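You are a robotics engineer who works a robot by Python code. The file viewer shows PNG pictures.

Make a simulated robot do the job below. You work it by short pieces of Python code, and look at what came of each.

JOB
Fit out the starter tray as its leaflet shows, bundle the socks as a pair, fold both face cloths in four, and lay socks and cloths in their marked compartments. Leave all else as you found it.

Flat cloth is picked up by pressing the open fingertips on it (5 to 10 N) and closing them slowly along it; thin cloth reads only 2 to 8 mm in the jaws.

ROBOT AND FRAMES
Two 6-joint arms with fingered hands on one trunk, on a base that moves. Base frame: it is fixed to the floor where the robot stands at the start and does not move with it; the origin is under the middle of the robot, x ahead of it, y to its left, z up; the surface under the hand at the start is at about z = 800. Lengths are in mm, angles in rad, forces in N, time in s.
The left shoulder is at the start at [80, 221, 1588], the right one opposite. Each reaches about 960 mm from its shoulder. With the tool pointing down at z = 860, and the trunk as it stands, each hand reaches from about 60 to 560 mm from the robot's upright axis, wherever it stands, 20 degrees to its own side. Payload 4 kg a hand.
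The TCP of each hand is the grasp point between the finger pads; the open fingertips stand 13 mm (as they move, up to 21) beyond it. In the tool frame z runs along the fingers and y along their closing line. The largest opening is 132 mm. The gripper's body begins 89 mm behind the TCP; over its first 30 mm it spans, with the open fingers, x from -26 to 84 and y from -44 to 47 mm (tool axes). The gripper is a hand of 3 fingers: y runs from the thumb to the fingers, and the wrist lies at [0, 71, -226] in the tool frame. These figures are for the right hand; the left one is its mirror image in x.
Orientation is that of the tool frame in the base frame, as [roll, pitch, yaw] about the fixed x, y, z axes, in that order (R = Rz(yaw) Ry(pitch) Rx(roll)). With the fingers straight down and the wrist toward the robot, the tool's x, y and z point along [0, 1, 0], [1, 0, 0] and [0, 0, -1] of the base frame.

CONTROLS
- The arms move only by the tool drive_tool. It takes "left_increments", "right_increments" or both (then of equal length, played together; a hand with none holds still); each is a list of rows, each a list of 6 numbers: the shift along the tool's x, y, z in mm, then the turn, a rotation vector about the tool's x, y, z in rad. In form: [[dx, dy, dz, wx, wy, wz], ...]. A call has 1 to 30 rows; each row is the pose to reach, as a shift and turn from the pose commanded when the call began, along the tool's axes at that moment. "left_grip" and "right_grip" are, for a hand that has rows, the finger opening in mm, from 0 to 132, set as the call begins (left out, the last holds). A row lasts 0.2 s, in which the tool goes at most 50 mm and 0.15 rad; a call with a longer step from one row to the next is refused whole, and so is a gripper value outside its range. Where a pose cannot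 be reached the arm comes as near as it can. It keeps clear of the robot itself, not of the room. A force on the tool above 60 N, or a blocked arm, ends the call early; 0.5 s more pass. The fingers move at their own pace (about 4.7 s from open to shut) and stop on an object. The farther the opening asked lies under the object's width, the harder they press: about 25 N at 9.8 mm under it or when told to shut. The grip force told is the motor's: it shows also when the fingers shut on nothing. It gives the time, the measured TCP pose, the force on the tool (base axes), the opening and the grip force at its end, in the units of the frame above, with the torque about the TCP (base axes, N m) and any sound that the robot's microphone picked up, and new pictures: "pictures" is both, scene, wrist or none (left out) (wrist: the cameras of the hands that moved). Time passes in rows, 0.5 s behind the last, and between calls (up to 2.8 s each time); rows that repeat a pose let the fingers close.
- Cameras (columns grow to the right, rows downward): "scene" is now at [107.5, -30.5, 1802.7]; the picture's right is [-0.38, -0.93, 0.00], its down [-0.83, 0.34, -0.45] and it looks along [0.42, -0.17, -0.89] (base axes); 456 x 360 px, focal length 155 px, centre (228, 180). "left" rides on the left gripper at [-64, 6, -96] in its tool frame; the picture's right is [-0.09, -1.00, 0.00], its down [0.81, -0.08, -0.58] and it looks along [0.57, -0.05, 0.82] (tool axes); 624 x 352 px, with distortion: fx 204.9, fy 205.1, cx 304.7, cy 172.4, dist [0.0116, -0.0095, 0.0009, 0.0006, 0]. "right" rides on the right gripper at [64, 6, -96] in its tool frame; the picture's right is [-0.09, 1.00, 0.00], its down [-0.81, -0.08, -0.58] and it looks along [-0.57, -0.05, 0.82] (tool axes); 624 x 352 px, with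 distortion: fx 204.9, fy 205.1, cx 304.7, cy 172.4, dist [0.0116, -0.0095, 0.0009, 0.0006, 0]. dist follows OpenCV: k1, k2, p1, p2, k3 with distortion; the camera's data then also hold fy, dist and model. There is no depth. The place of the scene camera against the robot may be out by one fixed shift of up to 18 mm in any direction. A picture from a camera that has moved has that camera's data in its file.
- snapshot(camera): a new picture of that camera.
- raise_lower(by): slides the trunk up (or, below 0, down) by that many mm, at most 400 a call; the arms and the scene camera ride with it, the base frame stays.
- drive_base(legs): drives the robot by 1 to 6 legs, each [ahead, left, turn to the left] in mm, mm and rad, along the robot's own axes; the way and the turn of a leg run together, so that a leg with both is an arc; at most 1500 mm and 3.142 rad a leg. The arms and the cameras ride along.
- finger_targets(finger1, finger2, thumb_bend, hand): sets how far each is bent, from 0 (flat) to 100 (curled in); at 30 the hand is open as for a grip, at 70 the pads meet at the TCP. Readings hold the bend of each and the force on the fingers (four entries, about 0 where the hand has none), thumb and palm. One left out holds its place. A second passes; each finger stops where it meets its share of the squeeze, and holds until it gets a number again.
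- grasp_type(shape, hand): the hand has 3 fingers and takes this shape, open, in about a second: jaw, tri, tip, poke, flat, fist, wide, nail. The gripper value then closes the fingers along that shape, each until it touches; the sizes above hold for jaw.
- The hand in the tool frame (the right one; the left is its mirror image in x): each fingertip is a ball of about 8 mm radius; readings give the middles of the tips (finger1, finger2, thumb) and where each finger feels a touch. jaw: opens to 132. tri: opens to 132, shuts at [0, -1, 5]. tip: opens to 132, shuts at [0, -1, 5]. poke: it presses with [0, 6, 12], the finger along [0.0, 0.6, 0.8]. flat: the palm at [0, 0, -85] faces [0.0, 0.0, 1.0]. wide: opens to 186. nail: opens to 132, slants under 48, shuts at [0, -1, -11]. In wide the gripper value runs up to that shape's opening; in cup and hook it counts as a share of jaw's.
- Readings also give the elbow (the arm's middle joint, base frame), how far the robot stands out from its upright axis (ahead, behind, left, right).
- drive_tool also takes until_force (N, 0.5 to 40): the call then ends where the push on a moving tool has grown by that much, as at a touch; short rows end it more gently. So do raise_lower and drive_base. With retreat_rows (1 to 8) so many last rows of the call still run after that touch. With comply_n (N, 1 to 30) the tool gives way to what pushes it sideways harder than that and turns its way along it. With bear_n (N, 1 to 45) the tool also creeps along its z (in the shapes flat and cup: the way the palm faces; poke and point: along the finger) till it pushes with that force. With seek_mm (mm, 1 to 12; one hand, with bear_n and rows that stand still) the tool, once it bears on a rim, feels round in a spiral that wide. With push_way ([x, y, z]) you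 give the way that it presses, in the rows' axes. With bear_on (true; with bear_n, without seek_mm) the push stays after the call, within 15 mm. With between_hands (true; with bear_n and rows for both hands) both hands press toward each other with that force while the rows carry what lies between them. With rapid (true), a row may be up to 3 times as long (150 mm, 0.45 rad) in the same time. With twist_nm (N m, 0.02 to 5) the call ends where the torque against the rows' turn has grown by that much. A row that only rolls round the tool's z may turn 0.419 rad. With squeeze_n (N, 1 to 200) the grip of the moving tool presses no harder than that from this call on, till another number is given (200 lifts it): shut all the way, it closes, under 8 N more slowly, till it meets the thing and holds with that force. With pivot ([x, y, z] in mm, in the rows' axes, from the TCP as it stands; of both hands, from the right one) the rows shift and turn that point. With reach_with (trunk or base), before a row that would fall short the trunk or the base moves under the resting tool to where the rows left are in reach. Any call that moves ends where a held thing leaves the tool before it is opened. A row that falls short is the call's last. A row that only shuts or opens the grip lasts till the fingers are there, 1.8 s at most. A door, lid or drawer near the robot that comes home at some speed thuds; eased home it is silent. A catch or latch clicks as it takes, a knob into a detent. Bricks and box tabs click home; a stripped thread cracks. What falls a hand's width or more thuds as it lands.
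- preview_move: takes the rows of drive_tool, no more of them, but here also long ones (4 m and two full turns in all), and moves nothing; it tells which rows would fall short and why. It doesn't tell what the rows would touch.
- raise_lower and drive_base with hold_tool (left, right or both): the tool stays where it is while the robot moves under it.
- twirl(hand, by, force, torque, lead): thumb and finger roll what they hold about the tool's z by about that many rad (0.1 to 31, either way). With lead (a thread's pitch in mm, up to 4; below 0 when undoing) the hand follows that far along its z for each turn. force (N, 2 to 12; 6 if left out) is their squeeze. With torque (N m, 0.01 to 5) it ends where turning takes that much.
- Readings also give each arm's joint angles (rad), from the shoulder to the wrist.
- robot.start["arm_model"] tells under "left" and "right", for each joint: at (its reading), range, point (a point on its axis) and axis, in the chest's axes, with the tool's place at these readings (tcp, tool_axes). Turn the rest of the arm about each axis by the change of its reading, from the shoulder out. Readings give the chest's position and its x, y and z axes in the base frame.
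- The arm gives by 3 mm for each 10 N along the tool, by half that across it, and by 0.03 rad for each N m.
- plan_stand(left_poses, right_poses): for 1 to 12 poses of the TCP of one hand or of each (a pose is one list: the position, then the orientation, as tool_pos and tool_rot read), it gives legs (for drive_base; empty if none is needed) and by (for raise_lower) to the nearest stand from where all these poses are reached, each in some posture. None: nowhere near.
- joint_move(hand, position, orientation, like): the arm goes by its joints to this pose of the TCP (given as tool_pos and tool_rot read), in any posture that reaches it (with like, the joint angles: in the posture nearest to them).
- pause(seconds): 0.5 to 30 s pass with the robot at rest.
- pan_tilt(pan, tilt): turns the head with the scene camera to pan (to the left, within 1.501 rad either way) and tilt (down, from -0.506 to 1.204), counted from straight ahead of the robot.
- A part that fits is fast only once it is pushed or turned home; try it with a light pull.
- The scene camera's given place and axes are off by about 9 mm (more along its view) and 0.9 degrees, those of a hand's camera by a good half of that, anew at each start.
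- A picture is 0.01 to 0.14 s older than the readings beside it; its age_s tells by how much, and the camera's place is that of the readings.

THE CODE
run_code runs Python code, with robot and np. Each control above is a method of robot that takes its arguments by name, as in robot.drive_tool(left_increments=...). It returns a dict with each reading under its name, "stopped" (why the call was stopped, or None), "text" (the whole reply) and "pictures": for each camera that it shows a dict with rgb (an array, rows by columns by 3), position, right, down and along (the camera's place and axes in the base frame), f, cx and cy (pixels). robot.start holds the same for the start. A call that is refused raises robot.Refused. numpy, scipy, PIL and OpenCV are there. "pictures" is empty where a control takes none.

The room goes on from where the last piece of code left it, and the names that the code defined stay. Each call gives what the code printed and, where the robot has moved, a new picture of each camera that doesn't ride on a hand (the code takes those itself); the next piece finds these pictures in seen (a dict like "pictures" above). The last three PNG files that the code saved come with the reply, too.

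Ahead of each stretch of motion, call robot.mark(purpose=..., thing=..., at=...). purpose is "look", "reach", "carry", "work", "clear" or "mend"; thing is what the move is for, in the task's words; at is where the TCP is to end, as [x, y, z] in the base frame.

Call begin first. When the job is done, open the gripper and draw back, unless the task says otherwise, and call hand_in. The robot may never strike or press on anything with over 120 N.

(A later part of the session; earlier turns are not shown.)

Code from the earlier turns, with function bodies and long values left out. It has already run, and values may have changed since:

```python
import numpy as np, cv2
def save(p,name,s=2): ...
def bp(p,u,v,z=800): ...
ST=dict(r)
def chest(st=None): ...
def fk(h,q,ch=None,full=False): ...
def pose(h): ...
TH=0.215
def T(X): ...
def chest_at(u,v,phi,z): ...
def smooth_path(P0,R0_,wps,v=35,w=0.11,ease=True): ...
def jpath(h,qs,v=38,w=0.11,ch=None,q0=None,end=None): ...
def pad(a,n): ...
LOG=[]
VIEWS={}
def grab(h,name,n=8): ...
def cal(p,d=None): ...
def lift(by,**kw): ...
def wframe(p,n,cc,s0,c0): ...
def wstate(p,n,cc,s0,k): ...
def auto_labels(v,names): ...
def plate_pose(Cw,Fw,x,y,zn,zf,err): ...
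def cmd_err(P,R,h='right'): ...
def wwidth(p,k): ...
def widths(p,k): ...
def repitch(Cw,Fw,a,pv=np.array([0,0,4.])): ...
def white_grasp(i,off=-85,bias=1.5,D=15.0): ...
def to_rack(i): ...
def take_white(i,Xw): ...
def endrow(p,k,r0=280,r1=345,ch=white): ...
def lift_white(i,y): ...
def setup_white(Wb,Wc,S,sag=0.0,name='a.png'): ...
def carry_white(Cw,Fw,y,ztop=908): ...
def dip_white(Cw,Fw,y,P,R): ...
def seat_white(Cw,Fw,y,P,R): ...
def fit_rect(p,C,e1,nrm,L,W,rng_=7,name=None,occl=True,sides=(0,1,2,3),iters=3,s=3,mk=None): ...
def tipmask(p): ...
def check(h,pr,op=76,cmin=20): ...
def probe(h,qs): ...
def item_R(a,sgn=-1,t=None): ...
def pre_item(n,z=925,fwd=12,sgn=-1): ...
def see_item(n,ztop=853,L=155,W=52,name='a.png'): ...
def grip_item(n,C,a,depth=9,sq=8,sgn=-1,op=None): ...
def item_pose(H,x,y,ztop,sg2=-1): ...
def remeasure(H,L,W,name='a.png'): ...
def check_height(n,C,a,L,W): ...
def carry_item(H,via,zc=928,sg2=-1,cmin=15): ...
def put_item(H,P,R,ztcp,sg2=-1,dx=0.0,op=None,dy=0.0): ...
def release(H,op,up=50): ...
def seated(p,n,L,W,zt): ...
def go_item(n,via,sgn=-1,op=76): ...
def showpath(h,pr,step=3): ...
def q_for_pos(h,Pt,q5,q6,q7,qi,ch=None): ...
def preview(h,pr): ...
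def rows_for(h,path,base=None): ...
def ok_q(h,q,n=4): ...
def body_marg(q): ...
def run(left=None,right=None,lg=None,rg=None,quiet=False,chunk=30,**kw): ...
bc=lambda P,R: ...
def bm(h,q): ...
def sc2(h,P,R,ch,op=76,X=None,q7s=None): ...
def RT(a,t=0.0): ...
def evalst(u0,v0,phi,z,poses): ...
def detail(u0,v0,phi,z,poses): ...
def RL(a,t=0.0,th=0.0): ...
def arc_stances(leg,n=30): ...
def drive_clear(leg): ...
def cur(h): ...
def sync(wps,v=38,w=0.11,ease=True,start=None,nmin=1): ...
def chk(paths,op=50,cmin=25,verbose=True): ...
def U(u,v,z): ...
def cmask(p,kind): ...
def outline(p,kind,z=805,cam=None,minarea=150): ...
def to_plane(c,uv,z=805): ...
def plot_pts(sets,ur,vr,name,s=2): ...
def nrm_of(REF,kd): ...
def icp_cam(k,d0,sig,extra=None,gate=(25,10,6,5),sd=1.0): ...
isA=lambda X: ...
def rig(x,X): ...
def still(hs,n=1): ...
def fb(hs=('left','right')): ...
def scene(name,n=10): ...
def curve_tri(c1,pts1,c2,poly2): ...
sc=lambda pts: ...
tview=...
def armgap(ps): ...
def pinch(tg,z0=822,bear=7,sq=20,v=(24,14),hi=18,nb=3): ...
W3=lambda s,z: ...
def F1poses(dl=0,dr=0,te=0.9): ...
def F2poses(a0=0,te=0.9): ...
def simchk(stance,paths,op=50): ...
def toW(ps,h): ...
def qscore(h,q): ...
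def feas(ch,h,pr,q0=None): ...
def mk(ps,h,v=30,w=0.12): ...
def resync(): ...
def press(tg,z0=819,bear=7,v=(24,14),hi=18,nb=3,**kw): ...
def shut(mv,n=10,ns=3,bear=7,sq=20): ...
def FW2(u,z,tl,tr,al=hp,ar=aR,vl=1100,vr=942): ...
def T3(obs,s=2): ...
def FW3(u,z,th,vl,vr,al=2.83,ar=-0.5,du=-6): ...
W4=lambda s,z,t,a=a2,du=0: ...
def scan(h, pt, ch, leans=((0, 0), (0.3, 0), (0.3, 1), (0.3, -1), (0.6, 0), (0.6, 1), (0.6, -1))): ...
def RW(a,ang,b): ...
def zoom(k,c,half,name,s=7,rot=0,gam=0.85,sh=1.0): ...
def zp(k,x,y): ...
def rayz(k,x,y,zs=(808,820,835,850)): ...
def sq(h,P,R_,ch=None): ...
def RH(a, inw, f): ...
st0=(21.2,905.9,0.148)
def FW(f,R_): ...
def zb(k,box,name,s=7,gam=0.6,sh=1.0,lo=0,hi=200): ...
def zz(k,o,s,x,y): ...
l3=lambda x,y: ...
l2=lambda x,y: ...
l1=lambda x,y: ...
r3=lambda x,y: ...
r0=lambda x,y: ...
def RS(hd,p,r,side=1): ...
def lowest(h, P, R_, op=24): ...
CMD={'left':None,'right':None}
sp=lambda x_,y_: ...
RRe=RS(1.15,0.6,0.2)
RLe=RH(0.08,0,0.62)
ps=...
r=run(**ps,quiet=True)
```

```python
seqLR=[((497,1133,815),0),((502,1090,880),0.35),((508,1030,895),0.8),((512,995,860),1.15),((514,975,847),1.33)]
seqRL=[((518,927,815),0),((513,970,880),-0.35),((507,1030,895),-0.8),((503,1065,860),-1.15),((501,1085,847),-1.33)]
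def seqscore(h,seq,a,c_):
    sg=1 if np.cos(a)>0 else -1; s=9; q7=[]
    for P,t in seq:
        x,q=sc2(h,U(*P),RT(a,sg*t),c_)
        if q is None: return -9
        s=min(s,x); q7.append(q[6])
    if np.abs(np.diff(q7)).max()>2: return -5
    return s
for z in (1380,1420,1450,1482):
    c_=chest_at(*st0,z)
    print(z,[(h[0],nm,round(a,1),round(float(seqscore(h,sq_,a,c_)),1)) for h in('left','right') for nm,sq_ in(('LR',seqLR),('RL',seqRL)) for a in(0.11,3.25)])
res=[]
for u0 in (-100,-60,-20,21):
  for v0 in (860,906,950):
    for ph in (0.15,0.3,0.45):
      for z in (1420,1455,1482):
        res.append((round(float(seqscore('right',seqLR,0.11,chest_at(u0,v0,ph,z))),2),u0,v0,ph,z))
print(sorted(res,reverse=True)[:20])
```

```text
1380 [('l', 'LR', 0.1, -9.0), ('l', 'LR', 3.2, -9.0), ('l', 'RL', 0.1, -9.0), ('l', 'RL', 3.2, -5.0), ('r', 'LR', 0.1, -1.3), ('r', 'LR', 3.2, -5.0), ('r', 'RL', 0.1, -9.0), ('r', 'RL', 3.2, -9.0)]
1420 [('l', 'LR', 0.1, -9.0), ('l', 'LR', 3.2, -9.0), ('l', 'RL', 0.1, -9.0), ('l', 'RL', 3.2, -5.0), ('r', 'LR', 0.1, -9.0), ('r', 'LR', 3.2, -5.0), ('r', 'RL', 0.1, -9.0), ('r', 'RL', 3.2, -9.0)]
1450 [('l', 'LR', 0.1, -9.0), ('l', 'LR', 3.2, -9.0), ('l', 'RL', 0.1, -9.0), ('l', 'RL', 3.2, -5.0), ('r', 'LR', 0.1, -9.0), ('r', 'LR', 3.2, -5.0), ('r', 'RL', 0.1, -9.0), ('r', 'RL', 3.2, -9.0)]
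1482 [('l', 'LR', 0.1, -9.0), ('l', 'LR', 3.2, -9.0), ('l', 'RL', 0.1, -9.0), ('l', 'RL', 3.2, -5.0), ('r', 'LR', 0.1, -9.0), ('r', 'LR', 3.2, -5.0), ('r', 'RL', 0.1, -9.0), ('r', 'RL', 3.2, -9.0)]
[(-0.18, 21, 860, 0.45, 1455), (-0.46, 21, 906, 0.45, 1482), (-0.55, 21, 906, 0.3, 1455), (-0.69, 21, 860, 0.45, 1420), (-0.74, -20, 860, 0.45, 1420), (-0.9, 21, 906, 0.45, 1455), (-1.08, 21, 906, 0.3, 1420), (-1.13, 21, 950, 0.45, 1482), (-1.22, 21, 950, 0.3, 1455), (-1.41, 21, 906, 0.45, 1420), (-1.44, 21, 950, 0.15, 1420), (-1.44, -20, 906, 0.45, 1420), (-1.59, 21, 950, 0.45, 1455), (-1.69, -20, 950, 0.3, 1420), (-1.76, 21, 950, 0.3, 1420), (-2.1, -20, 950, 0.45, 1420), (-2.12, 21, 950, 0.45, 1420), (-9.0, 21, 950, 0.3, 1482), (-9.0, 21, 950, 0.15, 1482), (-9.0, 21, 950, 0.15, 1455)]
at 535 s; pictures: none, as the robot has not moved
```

```python
for z in (1250,1290,1330,1365):
    c_=chest_at(*st0,z)
    for h,sq_,a in (('right',seqLR,3.25),('right',seqLR,3.1),('left',seqRL,3.25),('left',seqRL,3.4)):
        print(z,h,a,[ (lambda s:(s[0].item(),s[1][5],s[1][6]) if s else None)(sq(h,P,RT(a,-t),c_)) for P,t in sq_])
res=[]
for u0 in (0,21,45):
  for v0 in (880,920,960,1000):
    for ph in (0.45,0.6,0.75,0.9):
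      if (231-u0)*np.cos(ph)+(1180-v0)*np.sin(ph)-230<45: continue
      for z in (1420,1455,1482):
        res.append((round(float(seqscore('right',seqLR,0.11,chest_at(u0,v0,ph,z))),2),u0,v0,ph,z))
print(sorted(res,reverse=True)[:20])
```

```text
1250 right 3.25 [(3.9, -1.53, -2.39), (4.1, -1.52, -2.4), (4.2, -1.24, -2.42), (2.6, -0.95, -2.69), (0.9, -0.9, -2.89)]
1250 right 3.1 [(3.5, -1.59, -2.26), (3.8, -1.56, -2.27), (3.7, -1.22, -2.25), (4.1, -0.81, -2.5), (1.8, -0.72, -2.78)]
1250 left 3.25 [(3.2, -1.53, -2.61), (3.0, -1.55, -2.64), (2.5, -1.38, -2.7), (0.7, -1.24, -2.92), (-0.2, -1.24, -3.03)]
1250 left 3.4 [(3.6, -1.58, -2.48), (3.7, -1.56, -2.5), (3.4, -1.32, -2.57), (1.5, -1.11, -2.83), (0.2, -1.09, -2.98)]
1290 right 3.25 [(3.7, -1.43, -2.34), (4.9, -1.41, -2.38), (4.5, -1.13, -2.47), (1.7, -0.87, -2.8), (-0.3, -0.86, -3.04)]
1290 right 3.1 [(3.6, -1.5, -2.2), (4.6, -1.45, -2.23), (4.5, -1.09, -2.27), (3.2, -0.72, -2.62), (0.5, -0.67, -2.94)]
1290 left 3.25 [(3.6, -1.42, -2.57), (3.0, -1.43, -2.64), (1.9, -1.28, -2.78), (-0.2, -1.18, -3.03), (-1.1, -1.21, 3.13)]
1290 left 3.4 [(4.4, -1.48, -2.43), (4.3, -1.44, -2.49), (3.1, -1.2, -2.63), (0.5, -1.04, -2.94), (-0.9, -1.06, -3.11)]
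1330 right 3.25 [(3.5, -1.34, -2.28), (4.7, -1.3, -2.36), (4.1, -1.02, -2.51), (0.6, -0.8, -2.93), (-0.8, -0.83, 3.1)]
1330 right 3.1 [(3.4, -1.41, -2.14), (4.7, -1.35, -2.19), (5.2, -0.97, -2.29), (2.1, -0.64, -2.75), (-1.0, -0.63, -3.13)]
1330 left 3.25 [(4.0, -1.32, -2.53), (3.0, -1.31, -2.64), (1.2, -1.19, -2.85), (-1.2, -1.14, 3.14), (-0.1, -1.18, 3.01)]
1330 left 3.4 [(4.3, -1.38, -2.38), (4.4, -1.32, -2.47), (2.6, -1.1, -2.69), (-0.5, -0.99, -3.06), (-0.4, -1.03, 3.05)]
1365 right 3.25 [(3.2, -1.26, -2.23), (4.5, -1.21, -2.34), (3.7, -0.92, -2.55), (-0.4, -0.75, -3.05), (0.4, -0.81, 2.96)]
1365 right 3.1 [(3.1, -1.33, -2.08), (4.5, -1.25, -2.16), (5.0, -0.87, -2.31), (1.0, -0.58, -2.89), (0.1, -0.62, 2.98)]
1365 left 3.25 [(4.1, -1.23, -2.49), (3.0, -1.21, -2.64), (0.7, -1.11, -2.92), (-0.3, -1.1, 3.04), (0.9, -1.17, 2.9)]
1365 left 3.4 [(4.0, -1.3, -2.33), (4.5, -1.22, -2.46), (2.1, -1.01, -2.75), (-0.9, -0.94, 3.11), (0.6, -1.02, 2.93)]
[(-0.01, 45, 880, 0.45, 1482), (-0.06, 21, 880, 0.45, 1482), (-0.4, 45, 880, 0.6, 1482), (-0.45, 21, 880, 0.6, 1482), (-0.46, 45, 880, 0.45, 1455), (-0.48, 0, 880, 0.6, 1482), (-0.49, 21, 880, 0.45, 1455), (-0.51, 0, 880, 0.45, 1455), (-0.65, 45, 920, 0.45, 1482), (-0.68, 21, 920, 0.45, 1482), (-0.88, 21, 880, 0.6, 1455), (-0.89, 21, 880, 0.75, 1482), (-0.91, 0, 880, 0.6, 1455), (-0.93, 0, 880, 0.75, 1482), (-0.98, 45, 880, 0.75, 1482), (-0.99, 45, 880, 0.6, 1455), (-1.0, 21, 880, 0.45, 1420), (-1.04, 45, 920, 0.6, 1482), (-1.04, 45, 880, 0.45, 1420), (-1.04, 0, 880, 0.45, 1420)]
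at 535 s; pictures: none, as the robot has not moved
```

```python
ps=sync({'left':[(U(509,1122,838),RLe),(U(505,1126,852),RLe),(U(480,1160,905),RH(0.1,0,0.7))],
         'right':[(U(546,909,837),RRe),(U(544,888,842),RRe),(U(535,858,890),RS(1.1,0.62,0.3))]},v=[1.2,7,22],w=0.07)
print(len(ps['left'])); assert chk(ps,op=34)
robot.mark(purpose='clear',thing='purple face cloth',at=list(U(535,858,890)))
r=run(**ps,lg=30,rg=32,quiet=True); fb(('left','right')); print(r['stopped'],r['time'])
grab('left','lp21',3); grab('right','rp21',3)
save(VIEWS['lp21'],'a.png'); save(VIEWS['rp21'],'b.png')
p=scene('s_a',12)
tview(['s_a'],(380,640),(840,1200),'c.png',s=2.8,z=813)
```

```text
11
left 11 rows {'clear': 682.47, 'marg': 0.27, 'jump': 0.09} end q [-0.04 -0.15  0.    1.89  0.06 -1.74 -0.02]
   body 0.67 q6min -1.74 q4min 1.58
right 11 rows {'clear': 273.39, 'marg': 0.13, 'jump': 0.11} end q [ 0.2   0.03  0.    1.45  0.85 -1.87 -0.12]
   body 0.6 q6min -1.87 q4min 1.12
  left T [ 480.  1159.9  904.3] w 30.0 gf 0.1 F [-0.8, 0.7, -0.8] ff [0.1, 0.0, 0.0, 0.0, 0.1, 0.1] tips [[-12.0, 23.1, 5.0], [11.8, 23.4, 4.5], [0.2, -24.6, 4.5]]
  right T [535.2 858.3 889.1] w 32.8 gf 0.1 F [0.7, -2.8, 0.8] ff [0.0, 0.0, 0.0, 0.0, 0.0, 0.0] tips [[11.0, 24.1, 4.9], [-11.8, 23.9, 4.9], [0.2, -25.2, 4.0]]
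None 538.7
at 539 s; pictures: scene, a.png, b.png, c.png
```

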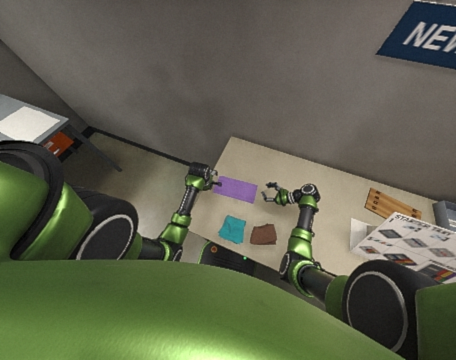

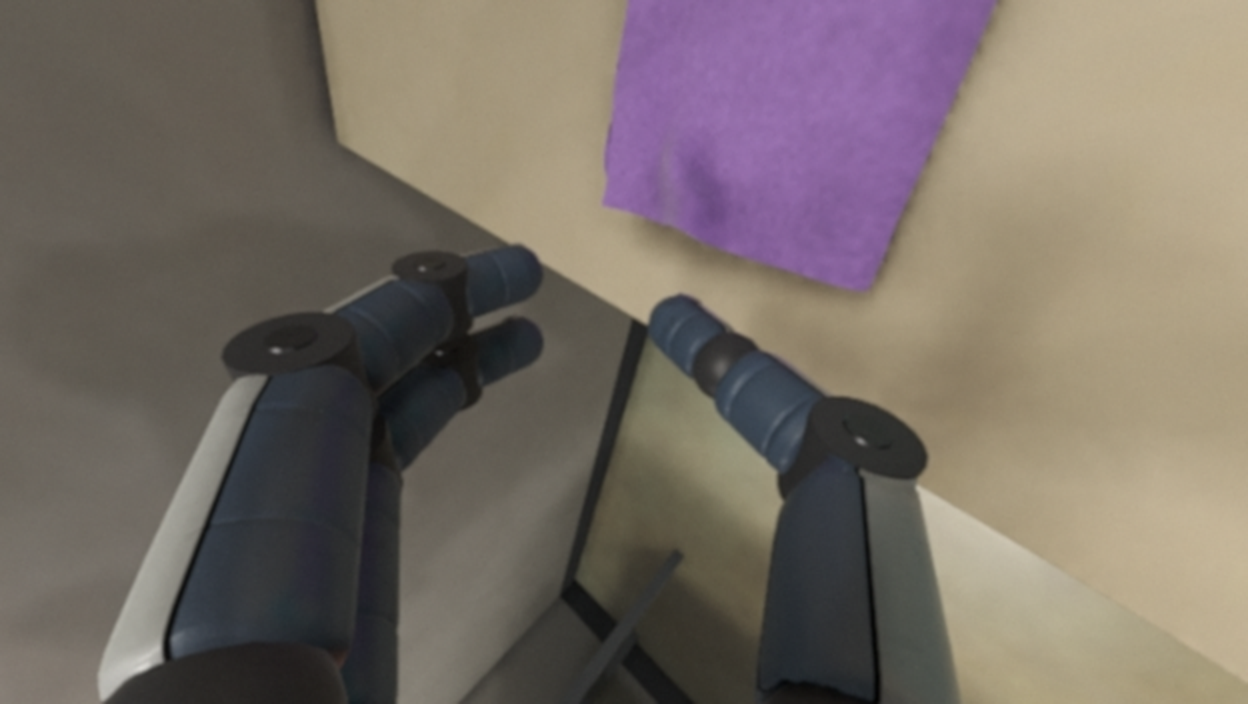

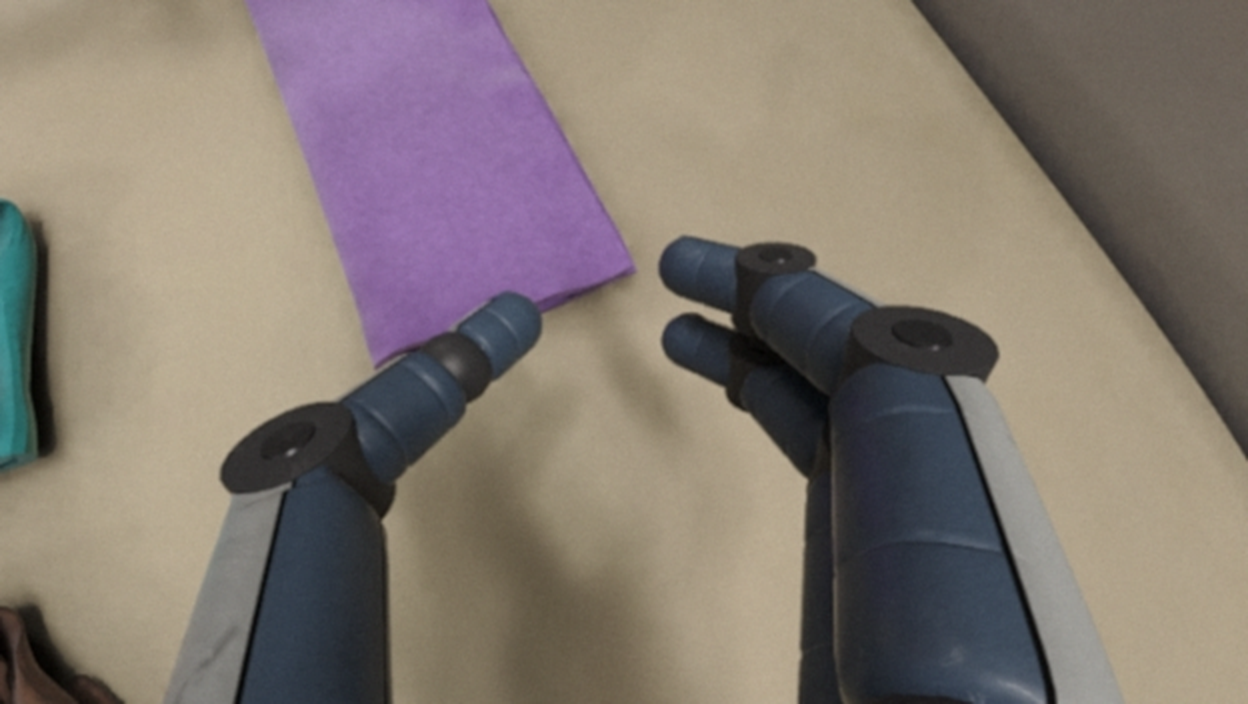

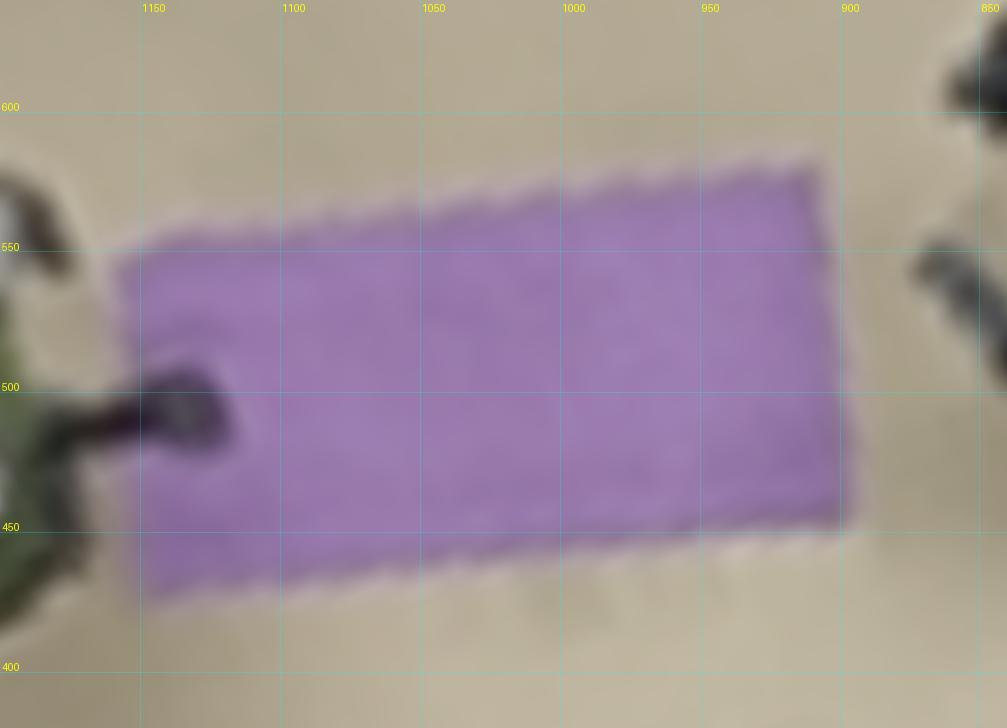

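```python
e2=np.array([-0.125,0.992]); E0=np.array([485.,1156.]); E1=np.array([517.,903.])
def onS(s,z,off=0): p=E0-e2*s+np.array([0.992,0.125])*off; return (p[0],p[1],z)
seqD=[(onS(26,815),0,0),(onS(45,860),0.2,0.6),(onS(85,890),0.5,1),(onS(140,886),0.95,1),(onS(163,853),1.22,1),(onS(180,847),1.33,1)]
for z in (1380,1400,1420,1440,1460):
    c_=chest_at(*st0,z)
    for a0,a1,f in ((0.12,0.12,0.25),(0.06,0.05,0.2),(0.0,0.0,0.15)):
        o_=[]
        for i,(P,t,k) in enumerate(seqD):
            s=sq('right',P,FW(f*k,RT(a0 if i==0 else a1,t)),c_); o_.append((s[0].item(),s[1][3],s[1][5]) if s else None)
        print(z,a0,f,o_)
```

```text
1380 0.12 0.25 [(0.3, 0.71, -1.97), (-0.6, 1.28, -2.08), (-0.6, 1.6, -2.08), (-0.4, 1.55, -2.06), (-0.2, 1.25, -2.04), (-0.5, 1.11, -2.06)]
1380 0.06 0.2 [(0.4, 0.73, -1.96), (-0.4, 1.28, -2.06), (-0.4, 1.59, -2.06), (-0.2, 1.55, -2.03), (0.0, 1.27, -2.01), (-0.2, 1.13, -2.04)]
1380 0.0 0.15 [(0.6, 0.76, -1.94), (-0.3, 1.27, -2.05), (-0.3, 1.58, -2.05), (-0.0, 1.55, -2.01), (0.2, 1.28, -1.99), (-0.1, 1.14, -2.02)]
1400 0.12 0.25 [(1.0, 0.58, -1.89), (-0.2, 1.23, -2.03), (-0.2, 1.56, -2.03), (-0.1, 1.49, -2.02), (0.1, 1.17, -2.0), (-0.1, 1.02, -2.02)]
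1400 0.06 0.2 [(1.1, 0.61, -1.88), (-0.0, 1.23, -2.01), (-0.1, 1.55, -2.02), (0.1, 1.5, -1.99), (0.3, 1.19, -1.97), (0.0, 1.04, -2.0)]
1400 0.0 0.15 [(1.2, 0.65, -1.87), (0.1, 1.22, -2.0), (0.0, 1.53, -2.01), (0.2, 1.49, -1.98), (0.4, 1.19, -1.96), (0.2, 1.05, -1.99)]
1420 0.12 0.25 [(0.4, 0.35, -1.76), (0.2, 1.17, -1.98), (0.2, 1.51, -1.99), (0.2, 1.43, -1.99), (0.4, 1.08, -1.96), (0.2, 0.91, -1.98)]
1420 0.06 0.2 [(0.6, 0.42, -1.77), (0.4, 1.17, -1.96), (0.3, 1.5, -1.97), (0.4, 1.43, -1.96), (0.6, 1.1, -1.94), (0.4, 0.93, -1.96)]
1420 0.0 0.15 [(0.8, 0.48, -1.77), (0.5, 1.16, -1.95), (0.4, 1.48, -1.96), (0.5, 1.43, -1.94), (0.7, 1.1, -1.93), (0.5, 0.94, -1.95)]
1440 0.12 0.25 [None, (0.7, 1.1, -1.93), (0.5, 1.45, -1.94), (0.5, 1.36, -1.95), (0.7, 0.98, -1.92), (0.7, 0.78, -1.93)]
1440 0.06 0.2 [None, (0.8, 1.1, -1.91), (0.7, 1.45, -1.93), (0.7, 1.37, -1.92), (0.9, 1.0, -1.9), (0.8, 0.8, -1.92)]
1440 0.0 0.15 [None, (0.9, 1.09, -1.9), (0.7, 1.43, -1.92), (0.8, 1.36, -1.91), (1.0, 1.0, -1.89), (0.8, 0.81, -1.91)]
1460 0.12 0.25 [None, (1.2, 1.03, -1.87), (0.9, 1.4, -1.89), (0.8, 1.29, -1.91), (1.2, 0.87, -1.87), (1.1, 0.6, -1.86)]
1460 0.06 0.2 [None, (1.3, 1.03, -1.85), (1.1, 1.39, -1.88), (1.0, 1.3, -1.88), (1.3, 0.88, -1.85), (1.2, 0.63, -1.86)]
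1460 0.0 0.15 [None, (1.4, 1.01, -1.84), (1.1, 1.37, -1.88), (1.1, 1.29, -1.87), (1.3, 0.88, -1.85), (1.2, 0.64, -1.85)]
at 539 s; pictures: none, as the robot has not moved
```

```python
last=None
for r_ in LOG:
    try:
        key=(tuple(np.round(r_['robot x, y, heading'][:2],-1)),)
        if key!=last:
            print(round(r_['time']),np.round(T([*r_['robot x, y, heading'][:2],0])[:2]),round(r_['robot x, y, heading'][2]-TH,2),round(r_['chest position'][2]),np.round(r_['left_joint angles'],2),np.round(r_['right_joint angles'],2)); last=key
    except Exception as e: pass
tview(['lp21','rp21'],(400,610),(870,1190),'c.png',s=2.5,z=811)
```

```text
6 [-1. -2.] -0.21 1587 [-0.22  1.13  0.    0.2   0.15 -2.01  0.23] [ 0.8   0.08  0.    1.56  0.33 -1.84  0.32]
18 [  20. -253.] 0.97 1587 [-0.13 -0.24  0.    2.02 -0.71 -1.8  -1.61] [ 0.65  0.22  0.    1.28  0.45 -1.83  0.48]
128 [  23. -251.] 0.41 1501 [ 0.65 -0.36  0.    2.15 -0.71 -1.76 -1.69] [-0.71 -0.09  0.    1.84  0.74 -1.84  1.22]
232 [ 30. 479.] 0.61 1501 [ 0.66 -0.36  0.    2.15 -0.71 -1.76 -1.69] [ 0.18  0.38  0.    1.23 -0.74 -1.54 -1.28]
247 [   2. -190.] 0.62 1501 [ 0.65 -0.36  0.    2.15 -0.71 -1.76 -1.69] [ 0.83 -0.04  0.    1.77 -0.65 -1.36 -1.68]
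265 [ 12. 579.] 0.34 1501 [-0.89 -0.18  0.    1.81  0.48 -1.1   2.27] [ 0.06  0.08  0.    1.48 -0.71 -1.57 -1.34]
355 [-109.  897.] 0.29 1458 [-0.18  0.41  0.    1.16  0.7  -1.58  1.44] [-0.03  0.12  0.    1.55  0.67 -1.5   1.73]
443 [ 21. 906.] 0.15 1458 [-0.14  0.44  0.    1.28  0.56 -1.14  2.16] [-0.11  0.32  0.    1.47  0.43 -1.12  2.36]
at 539 s; pictures: c.png
```

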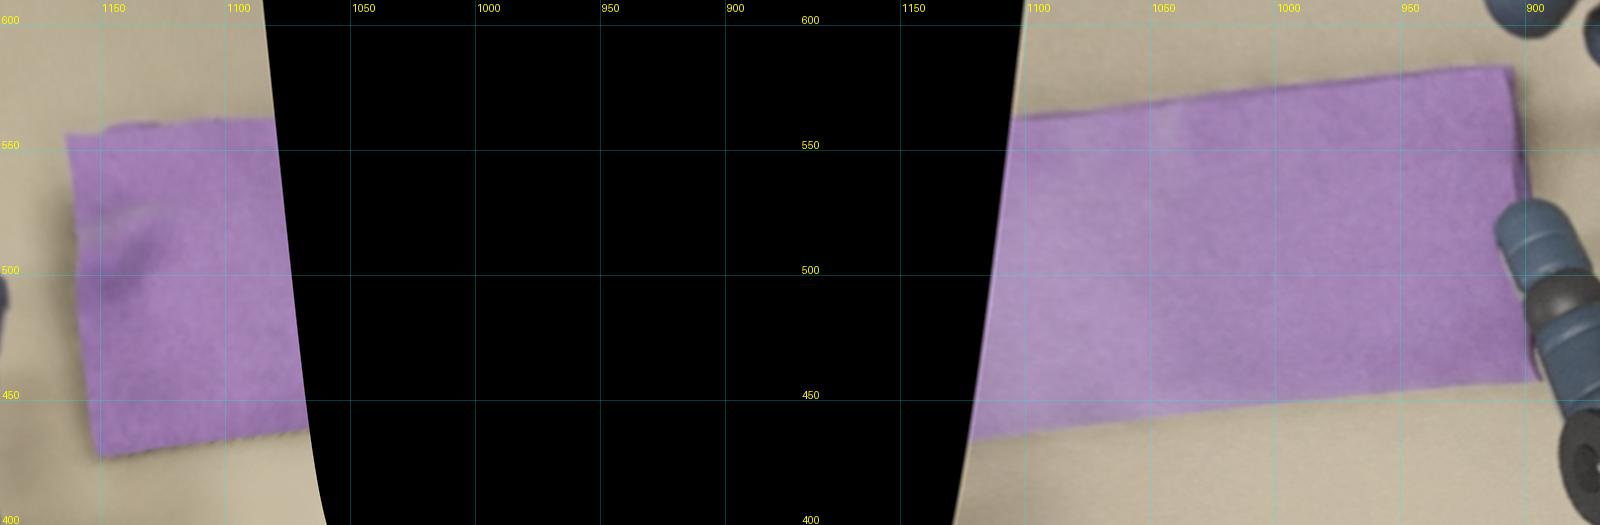

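```python
qL=np.array([0.62,-0.34,0,2.1,0.06,-1.74,-0.02]); print(T(fk('left',qL,chest())[0]).round())
pl=jpath('left',[qL],v=34)
Rpre=FW(0.2,RT(0.08))
pr=smooth_path(*cur('right'),[(U(520,980,925),FW(0.3,RT(0.0,0.5))),(U(500,1128,916),Rpre)],v=24,w=0.08)
n=max(len(pl),len(pr)); ps={'left':pad(pl,n),'right':pad(pr,n)}
ok=chk(ps,op=132); print(np.round(armgap(ps)))
print(sq('right',(498,1131,815),RT(0.09),chest_at(*st0,1412)))
assert ok
robot.mark(purpose='reach',thing='purple face cloth (left end, for the second fold)',at=list(U(500,1128,846)))
r=run(**ps,rg=132,quiet=True); print(r['stopped'])
r=lift(-70); fb(('left','right')); print(r['chest position'])
grab('right','rp22',6)
save(VIEWS['rp22'],'b.png')
tview(['rp22'],(400,600),(1060,1200),'c.png',s=5,z=809)
```

```text
[ 328. 1364.  926.]
left 14 rows {'clear': 740.82, 'marg': 0.27, 'jump': 0.09} end q [ 0.62 -0.34  0.    2.1   0.06 -1.74 -0.02]
   body 0.05 q6min -1.74 q4min 1.91
right 14 rows {'clear': 289.88, 'marg': 0.04, 'jump': 0.16} end q [-0.69  0.62  0.    0.93  0.35 -1.91  0.82]
   body 0.69 q6min -1.97 q4min 0.93
[231. 235. 236. 236. 236. 236. 235. 233. 218. 194. 171. 151. 133. 126.]
(np.float64(0.2), [-0.64, 0.89, 0.0, 0.29, 0.43, -1.74, 0.65])
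None
  left T [ 327.8 1364.3  856. ] w 30.0 gf 0.1 F [-1.5, 1.4, -1.0] ff [0.0, 0.0, 0.1, 0.0, 0.0, 0.0] tips [[-12.0, 23.1, 5.0], [11.8, 23.4, 4.5], [0.2, -24.6, 4.5]]
  right T [ 500.3 1129.3  845.7] w 130.7 gf 0.1 F [1.3, 0.5, 0.2] ff [0.0, 0.1, 0.0, 0.0, 0.1, 0.0] tips [[11.3, 74.2, 4.8], [-11.9, 73.9, 5.4], [-0.1, -74.6, 4.3]]
[-169.6, 888.1, 1410.3]
at 543 s; pictures: scene, b.png, c.png
```

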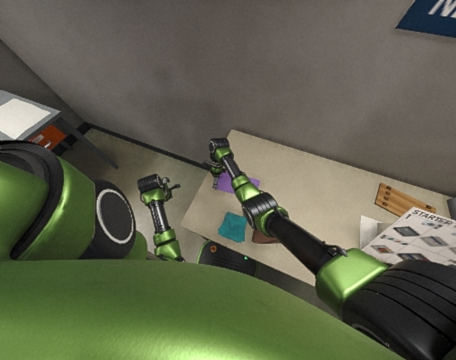

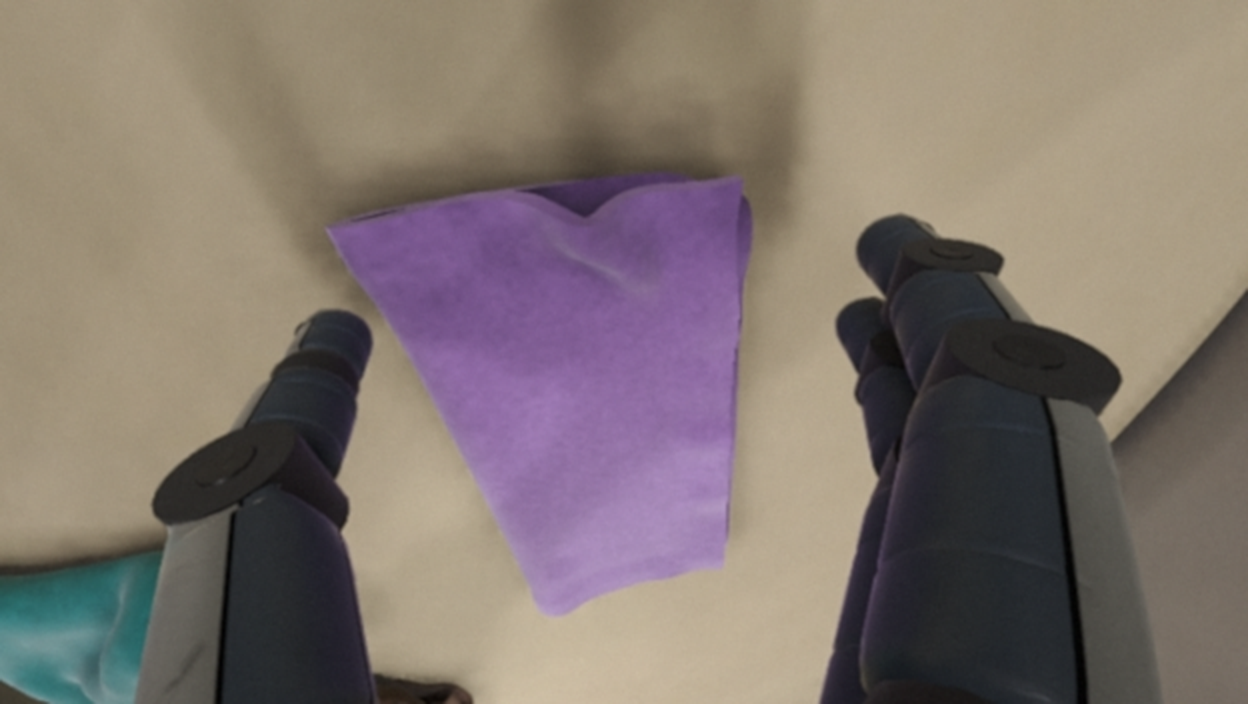

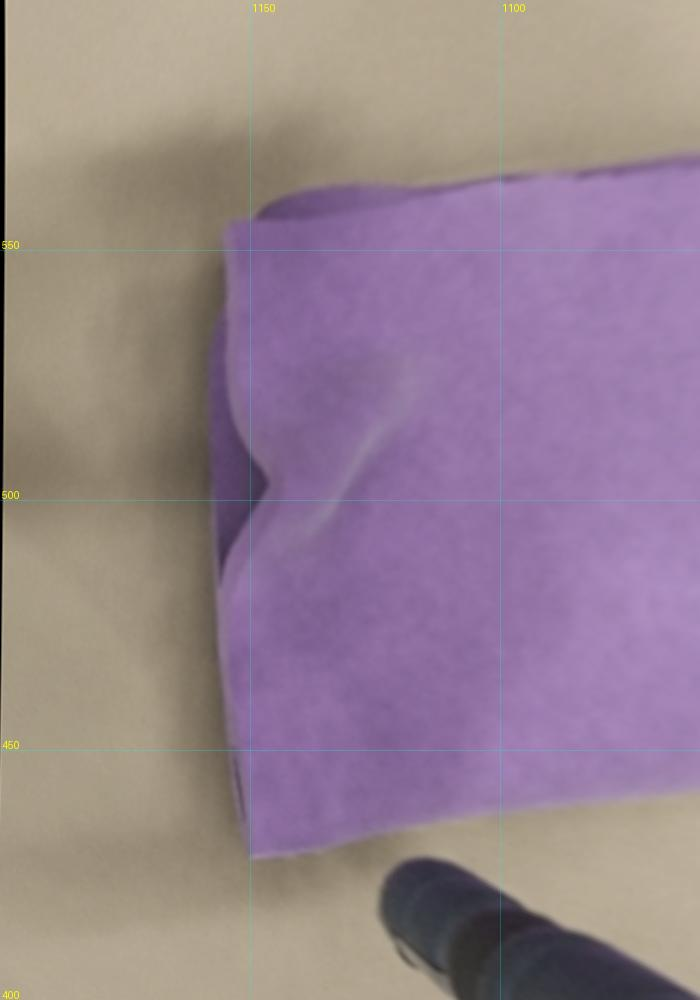

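```python
Rg=RT(0.1,0)
ps=sync({'right':[(U(499.5,1126,830),Rg)]},v=5,w=0.05)
assert chk(ps,op=132)
robot.mark(purpose='reach',thing='purple face cloth (left end, for the second fold)',at=list(U(499.5,1126,815)))
r=run(**ps,quiet=True); r=lift(-12); fb(('right',))
r=run(**still(('right',),3),bear_n=4.5,quiet=True); fb(('right',)); print(r['stopped'],np.round(ST['right_joint angles'],2),ST['chest position'])
grab('right','rp23',4); save(VIEWS['rp23'],'b.png')
```

```text
right 6 rows {'clear': 531.86, 'marg': 0.09, 'jump': 0.11} end q [-0.63  0.81  0.    0.5   0.44 -1.86  0.69]
   body 1.48 q6min -1.92 q4min 0.5
  right T [ 499.7 1127.6  817.6] w 130.7 gf 0.0 F [0.3, -0.4, 0.4] ff [0.0, 0.0, 0.0, 0.0, 0.0, 0.0] tips [[11.3, 74.2, 4.8], [-11.9, 73.9, 5.4], [-0.1, -74.6, 4.3]]
  right T [ 499.2 1128.   812.7] w 130.7 gf 0.1 F [0.1, 0.3, 0.3] ff [0.0, 0.1, 0.0, 0.0, 0.0, 0.0] tips [[11.3, 74.2, 4.8], [-11.9, 73.9, 5.4], [-0.1, -74.6, 4.3]]
None [-0.64  0.82  0.    0.48  0.44 -1.84  0.68] [-169.6, 888.2, 1398.2]
at 547 s; pictures: scene, b.png
```

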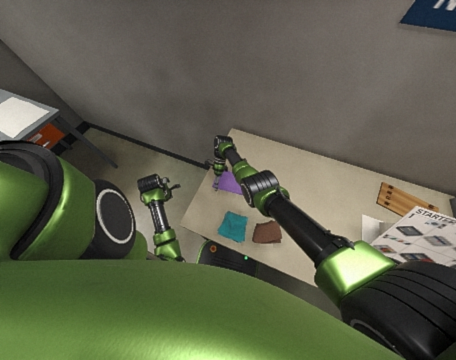

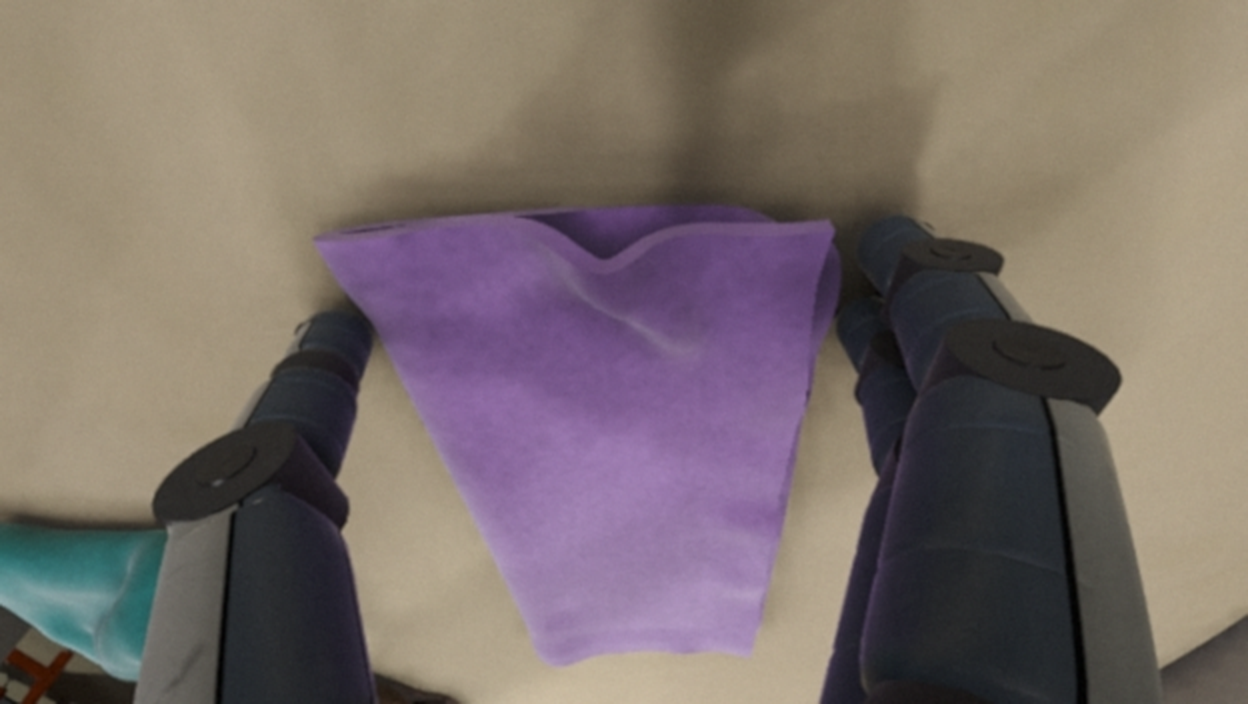

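```python
r=run(**still(('right',),2),bear_n=4.5,quiet=True); fb(('right',))
assert ST['right_force'][2]>2
P,R_=cur('right')
r=run(right=[(P,R_)]*20,rg=0,bear_n=4.5,squeeze_n=20,quiet=True); fb(('right',)); print(r['stopped'],r['time'])
grab('right','rp24',3); save(VIEWS['rp24'],'b.png')
p=scene('s_a',4)
tview(['s_a'],(380,640),(840,1200),'c.png',s=2.8,z=813)
```

```text
right T [ 499.6 1128.2  811.3] w 131.8 gf 0.0 F [-0.7, -1.0, 6.6] ff [2.8, 1.4, 0.0, 0.1, 2.2, 0.1] tips [[11.3, 74.2, 4.8], [-11.9, 73.9, 5.4], [-0.3, -76.1, 3.5]]
  right T [ 500.  1127.6  814.4] w 22.6 gf 19.7 F [-0.1, -0.5, 4.8] ff [0.0, 0.0, 0.1, 0.0, 0.0, 0.0] tips [[11.5, 25.4, 4.3], [-11.7, 24.2, 5.0], [-0.2, -5.0, -0.1]]
None 556.2
at 556 s; pictures: scene, b.png, c.png
```

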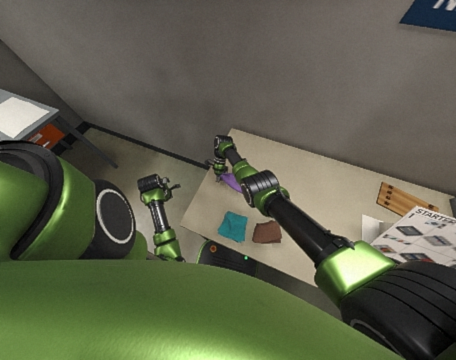

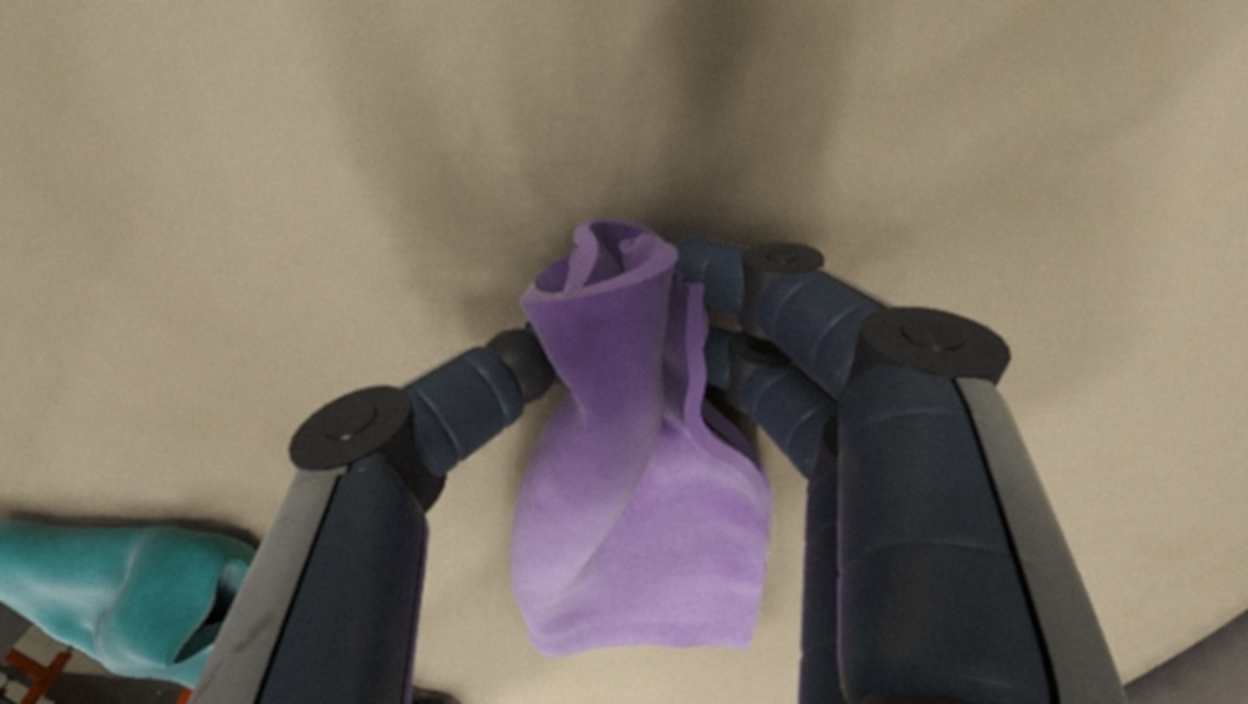

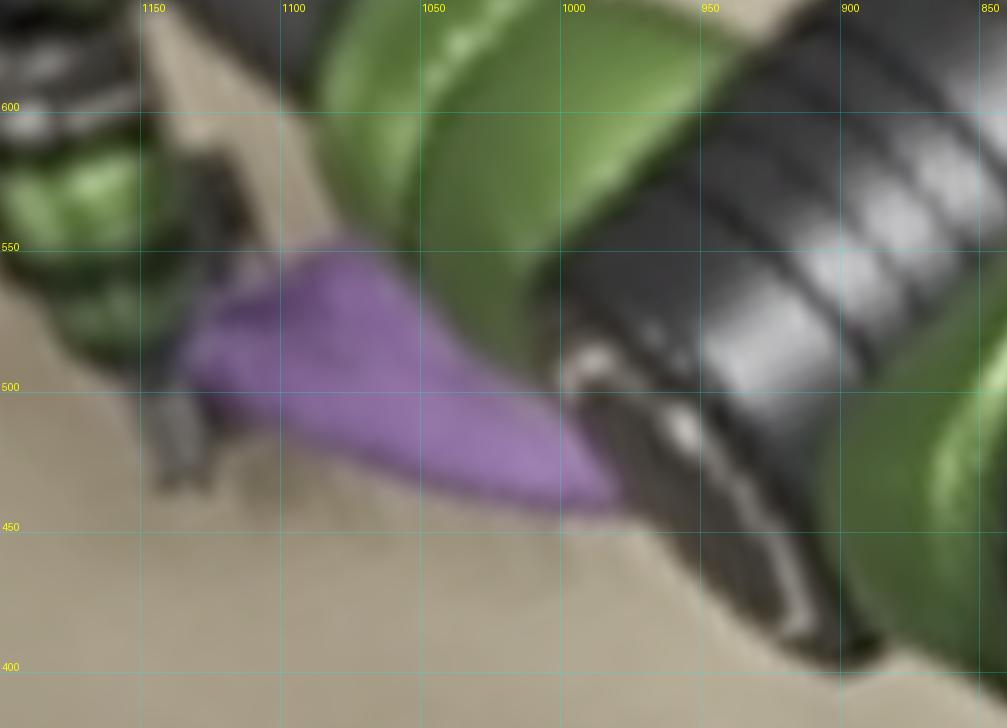

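```python
P,R_=pose('right'); CMD['right']=(P,Rg)
e2=np.array([-0.108,0.994]); E0=np.array([492.,1157.])
def onS(s,z,off=0): p=E0-e2*s+np.array([0.994,0.108])*off; return (p[0],p[1],z)
robot.mark(purpose='work',thing='purple face cloth (second fold)',at=list(U(*onS(182,848,-8))))
r=lift(36); print(r['chest position'])
wps=[(U(*onS(52,872,0)),FW(0.15,RT(0.08,0.25))),(U(*onS(92,892,-4)),FW(0.2,RT(0.06,0.55))),(U(*onS(143,886,-7)),FW(0.2,RT(0.06,0.97))),(U(*onS(168,856,-8)),FW(0.18,RT(0.06,1.22))),(U(*onS(182,849,-8)),FW(0.18,RT(0.06,1.32)))]
ps=sync({'right':wps},v=14,w=0.075)
ok=chk(ps,op=24); print(lowest('right',*wps[-1],24),lowest('right',*wps[-1],132))
assert ok
r=run(**ps,quiet=True); fb(('right',)); print(r['stopped'],r['time'])
grab('right','rp25',3); save(VIEWS['rp25'],'b.png')
p=scene('s_a',6)
tview(['s_a'],(380,640),(840,1200),'c.png',s=2.8,z=815)
```

```text
[-169.2, 888.4, 1433.4]
right 20 rows {'clear': 348.83, 'marg': 0.05, 'jump': 0.22} end q [ 0.    0.31  0.    0.85  1.01 -1.95 -0.59]
   body 1.02 q6min -1.96 q4min 0.63
832 827
  right T [502.9 974.4 848.9] w 21.1 gf 19.7 F [-1.1, -3.9, 1.7] ff [0.0, 0.1, 0.0, 0.0, 0.0, 0.0] tips [[12.0, 24.8, 4.8], [-12.2, 23.1, 3.4], [-0.2, -5.0, -0.1]]
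None 562.0
at 562 s; pictures: scene, b.png, c.png
```

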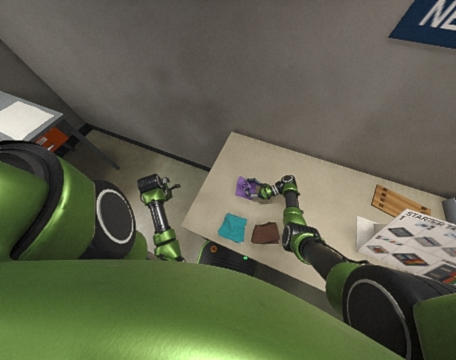

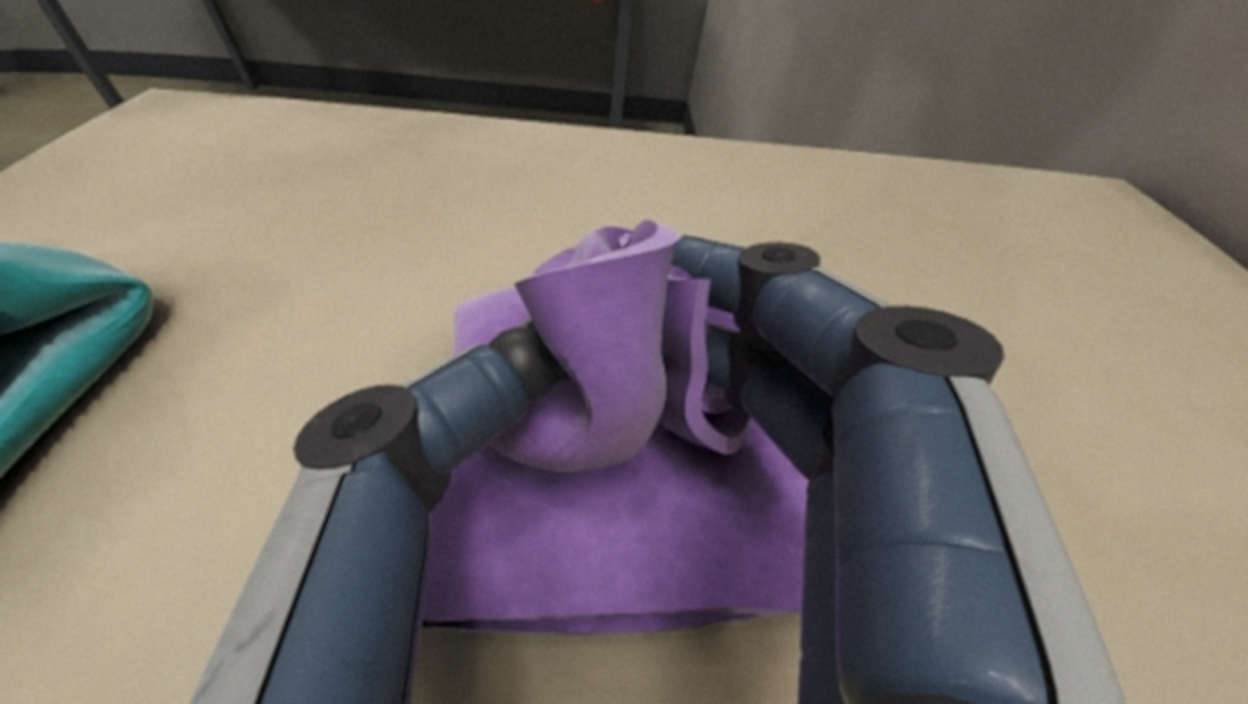

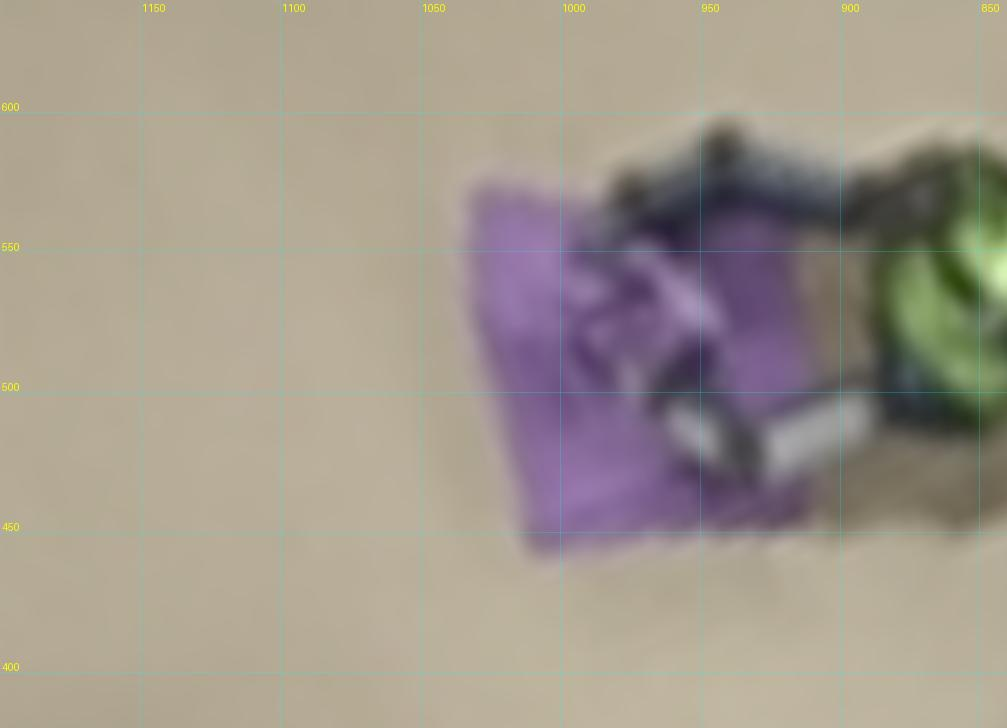

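```python
c=cal(VIEWS['rp25']); print(T(c['position']).round())
for nm,q,zs in [('end near',(425,624),(805,810)),('end mid',(600,632),(803,806)),('end far',(795,610),(805,810)),('fold near top',(457,305),(815,822,830)),('fold near',(455,345),(808,815)),('belly',(570,470),(815,825,835)),('belly far',(728,455),(815,825,835))]:
    print(nm,[np.round(T(bp(c,q[0]/2-.5,q[1]/2-.5,z))[:2]).tolist() for z in zs])
gl=grab('left','lp25',4); save(gl,'a.png')
for k in VIEWS: 
    if 'teal' in k or 'fold' in k.lower(): print(k,end=' ')
print([k for k in list(VIEWS)[-75:-50]])
```

```text
[502. 899. 929.]
end near [[465.0, 911.0], [467.0, 910.0]]
end mid [[509.0, 911.0], [508.0, 911.0]]
end far [[560.0, 918.0], [558.0, 917.0]]
fold near top [[448.0, 1010.0], [451.0, 1004.0], [455.0, 996.0]]
fold near [[450.0, 996.0], [453.0, 991.0]]
belly [[497.0, 948.0], [498.0, 943.0], [498.0, 939.0]]
belly far [[545.0, 956.0], [541.0, 951.0], [537.0, 946.0]]
S_teal0 L_teal0 R_teal0 ['L_rel', 'S_rel', 'L_cuffs', 'R_stack', 'S_stack', 'press_left', 'pinch_left', 'R_x', 'L_x', 'S_x', 'L_y', 'S_bundle', 'R_bundle', 'S_teal0', 'L_teal0', 'R_teal0', 'L_t1', 'R_t1', 'press_right', 'pinch_right', 'L_z', 'R_z', 'S_z', 's_a', 'r_a']
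at 562 s; pictures: a.png
```

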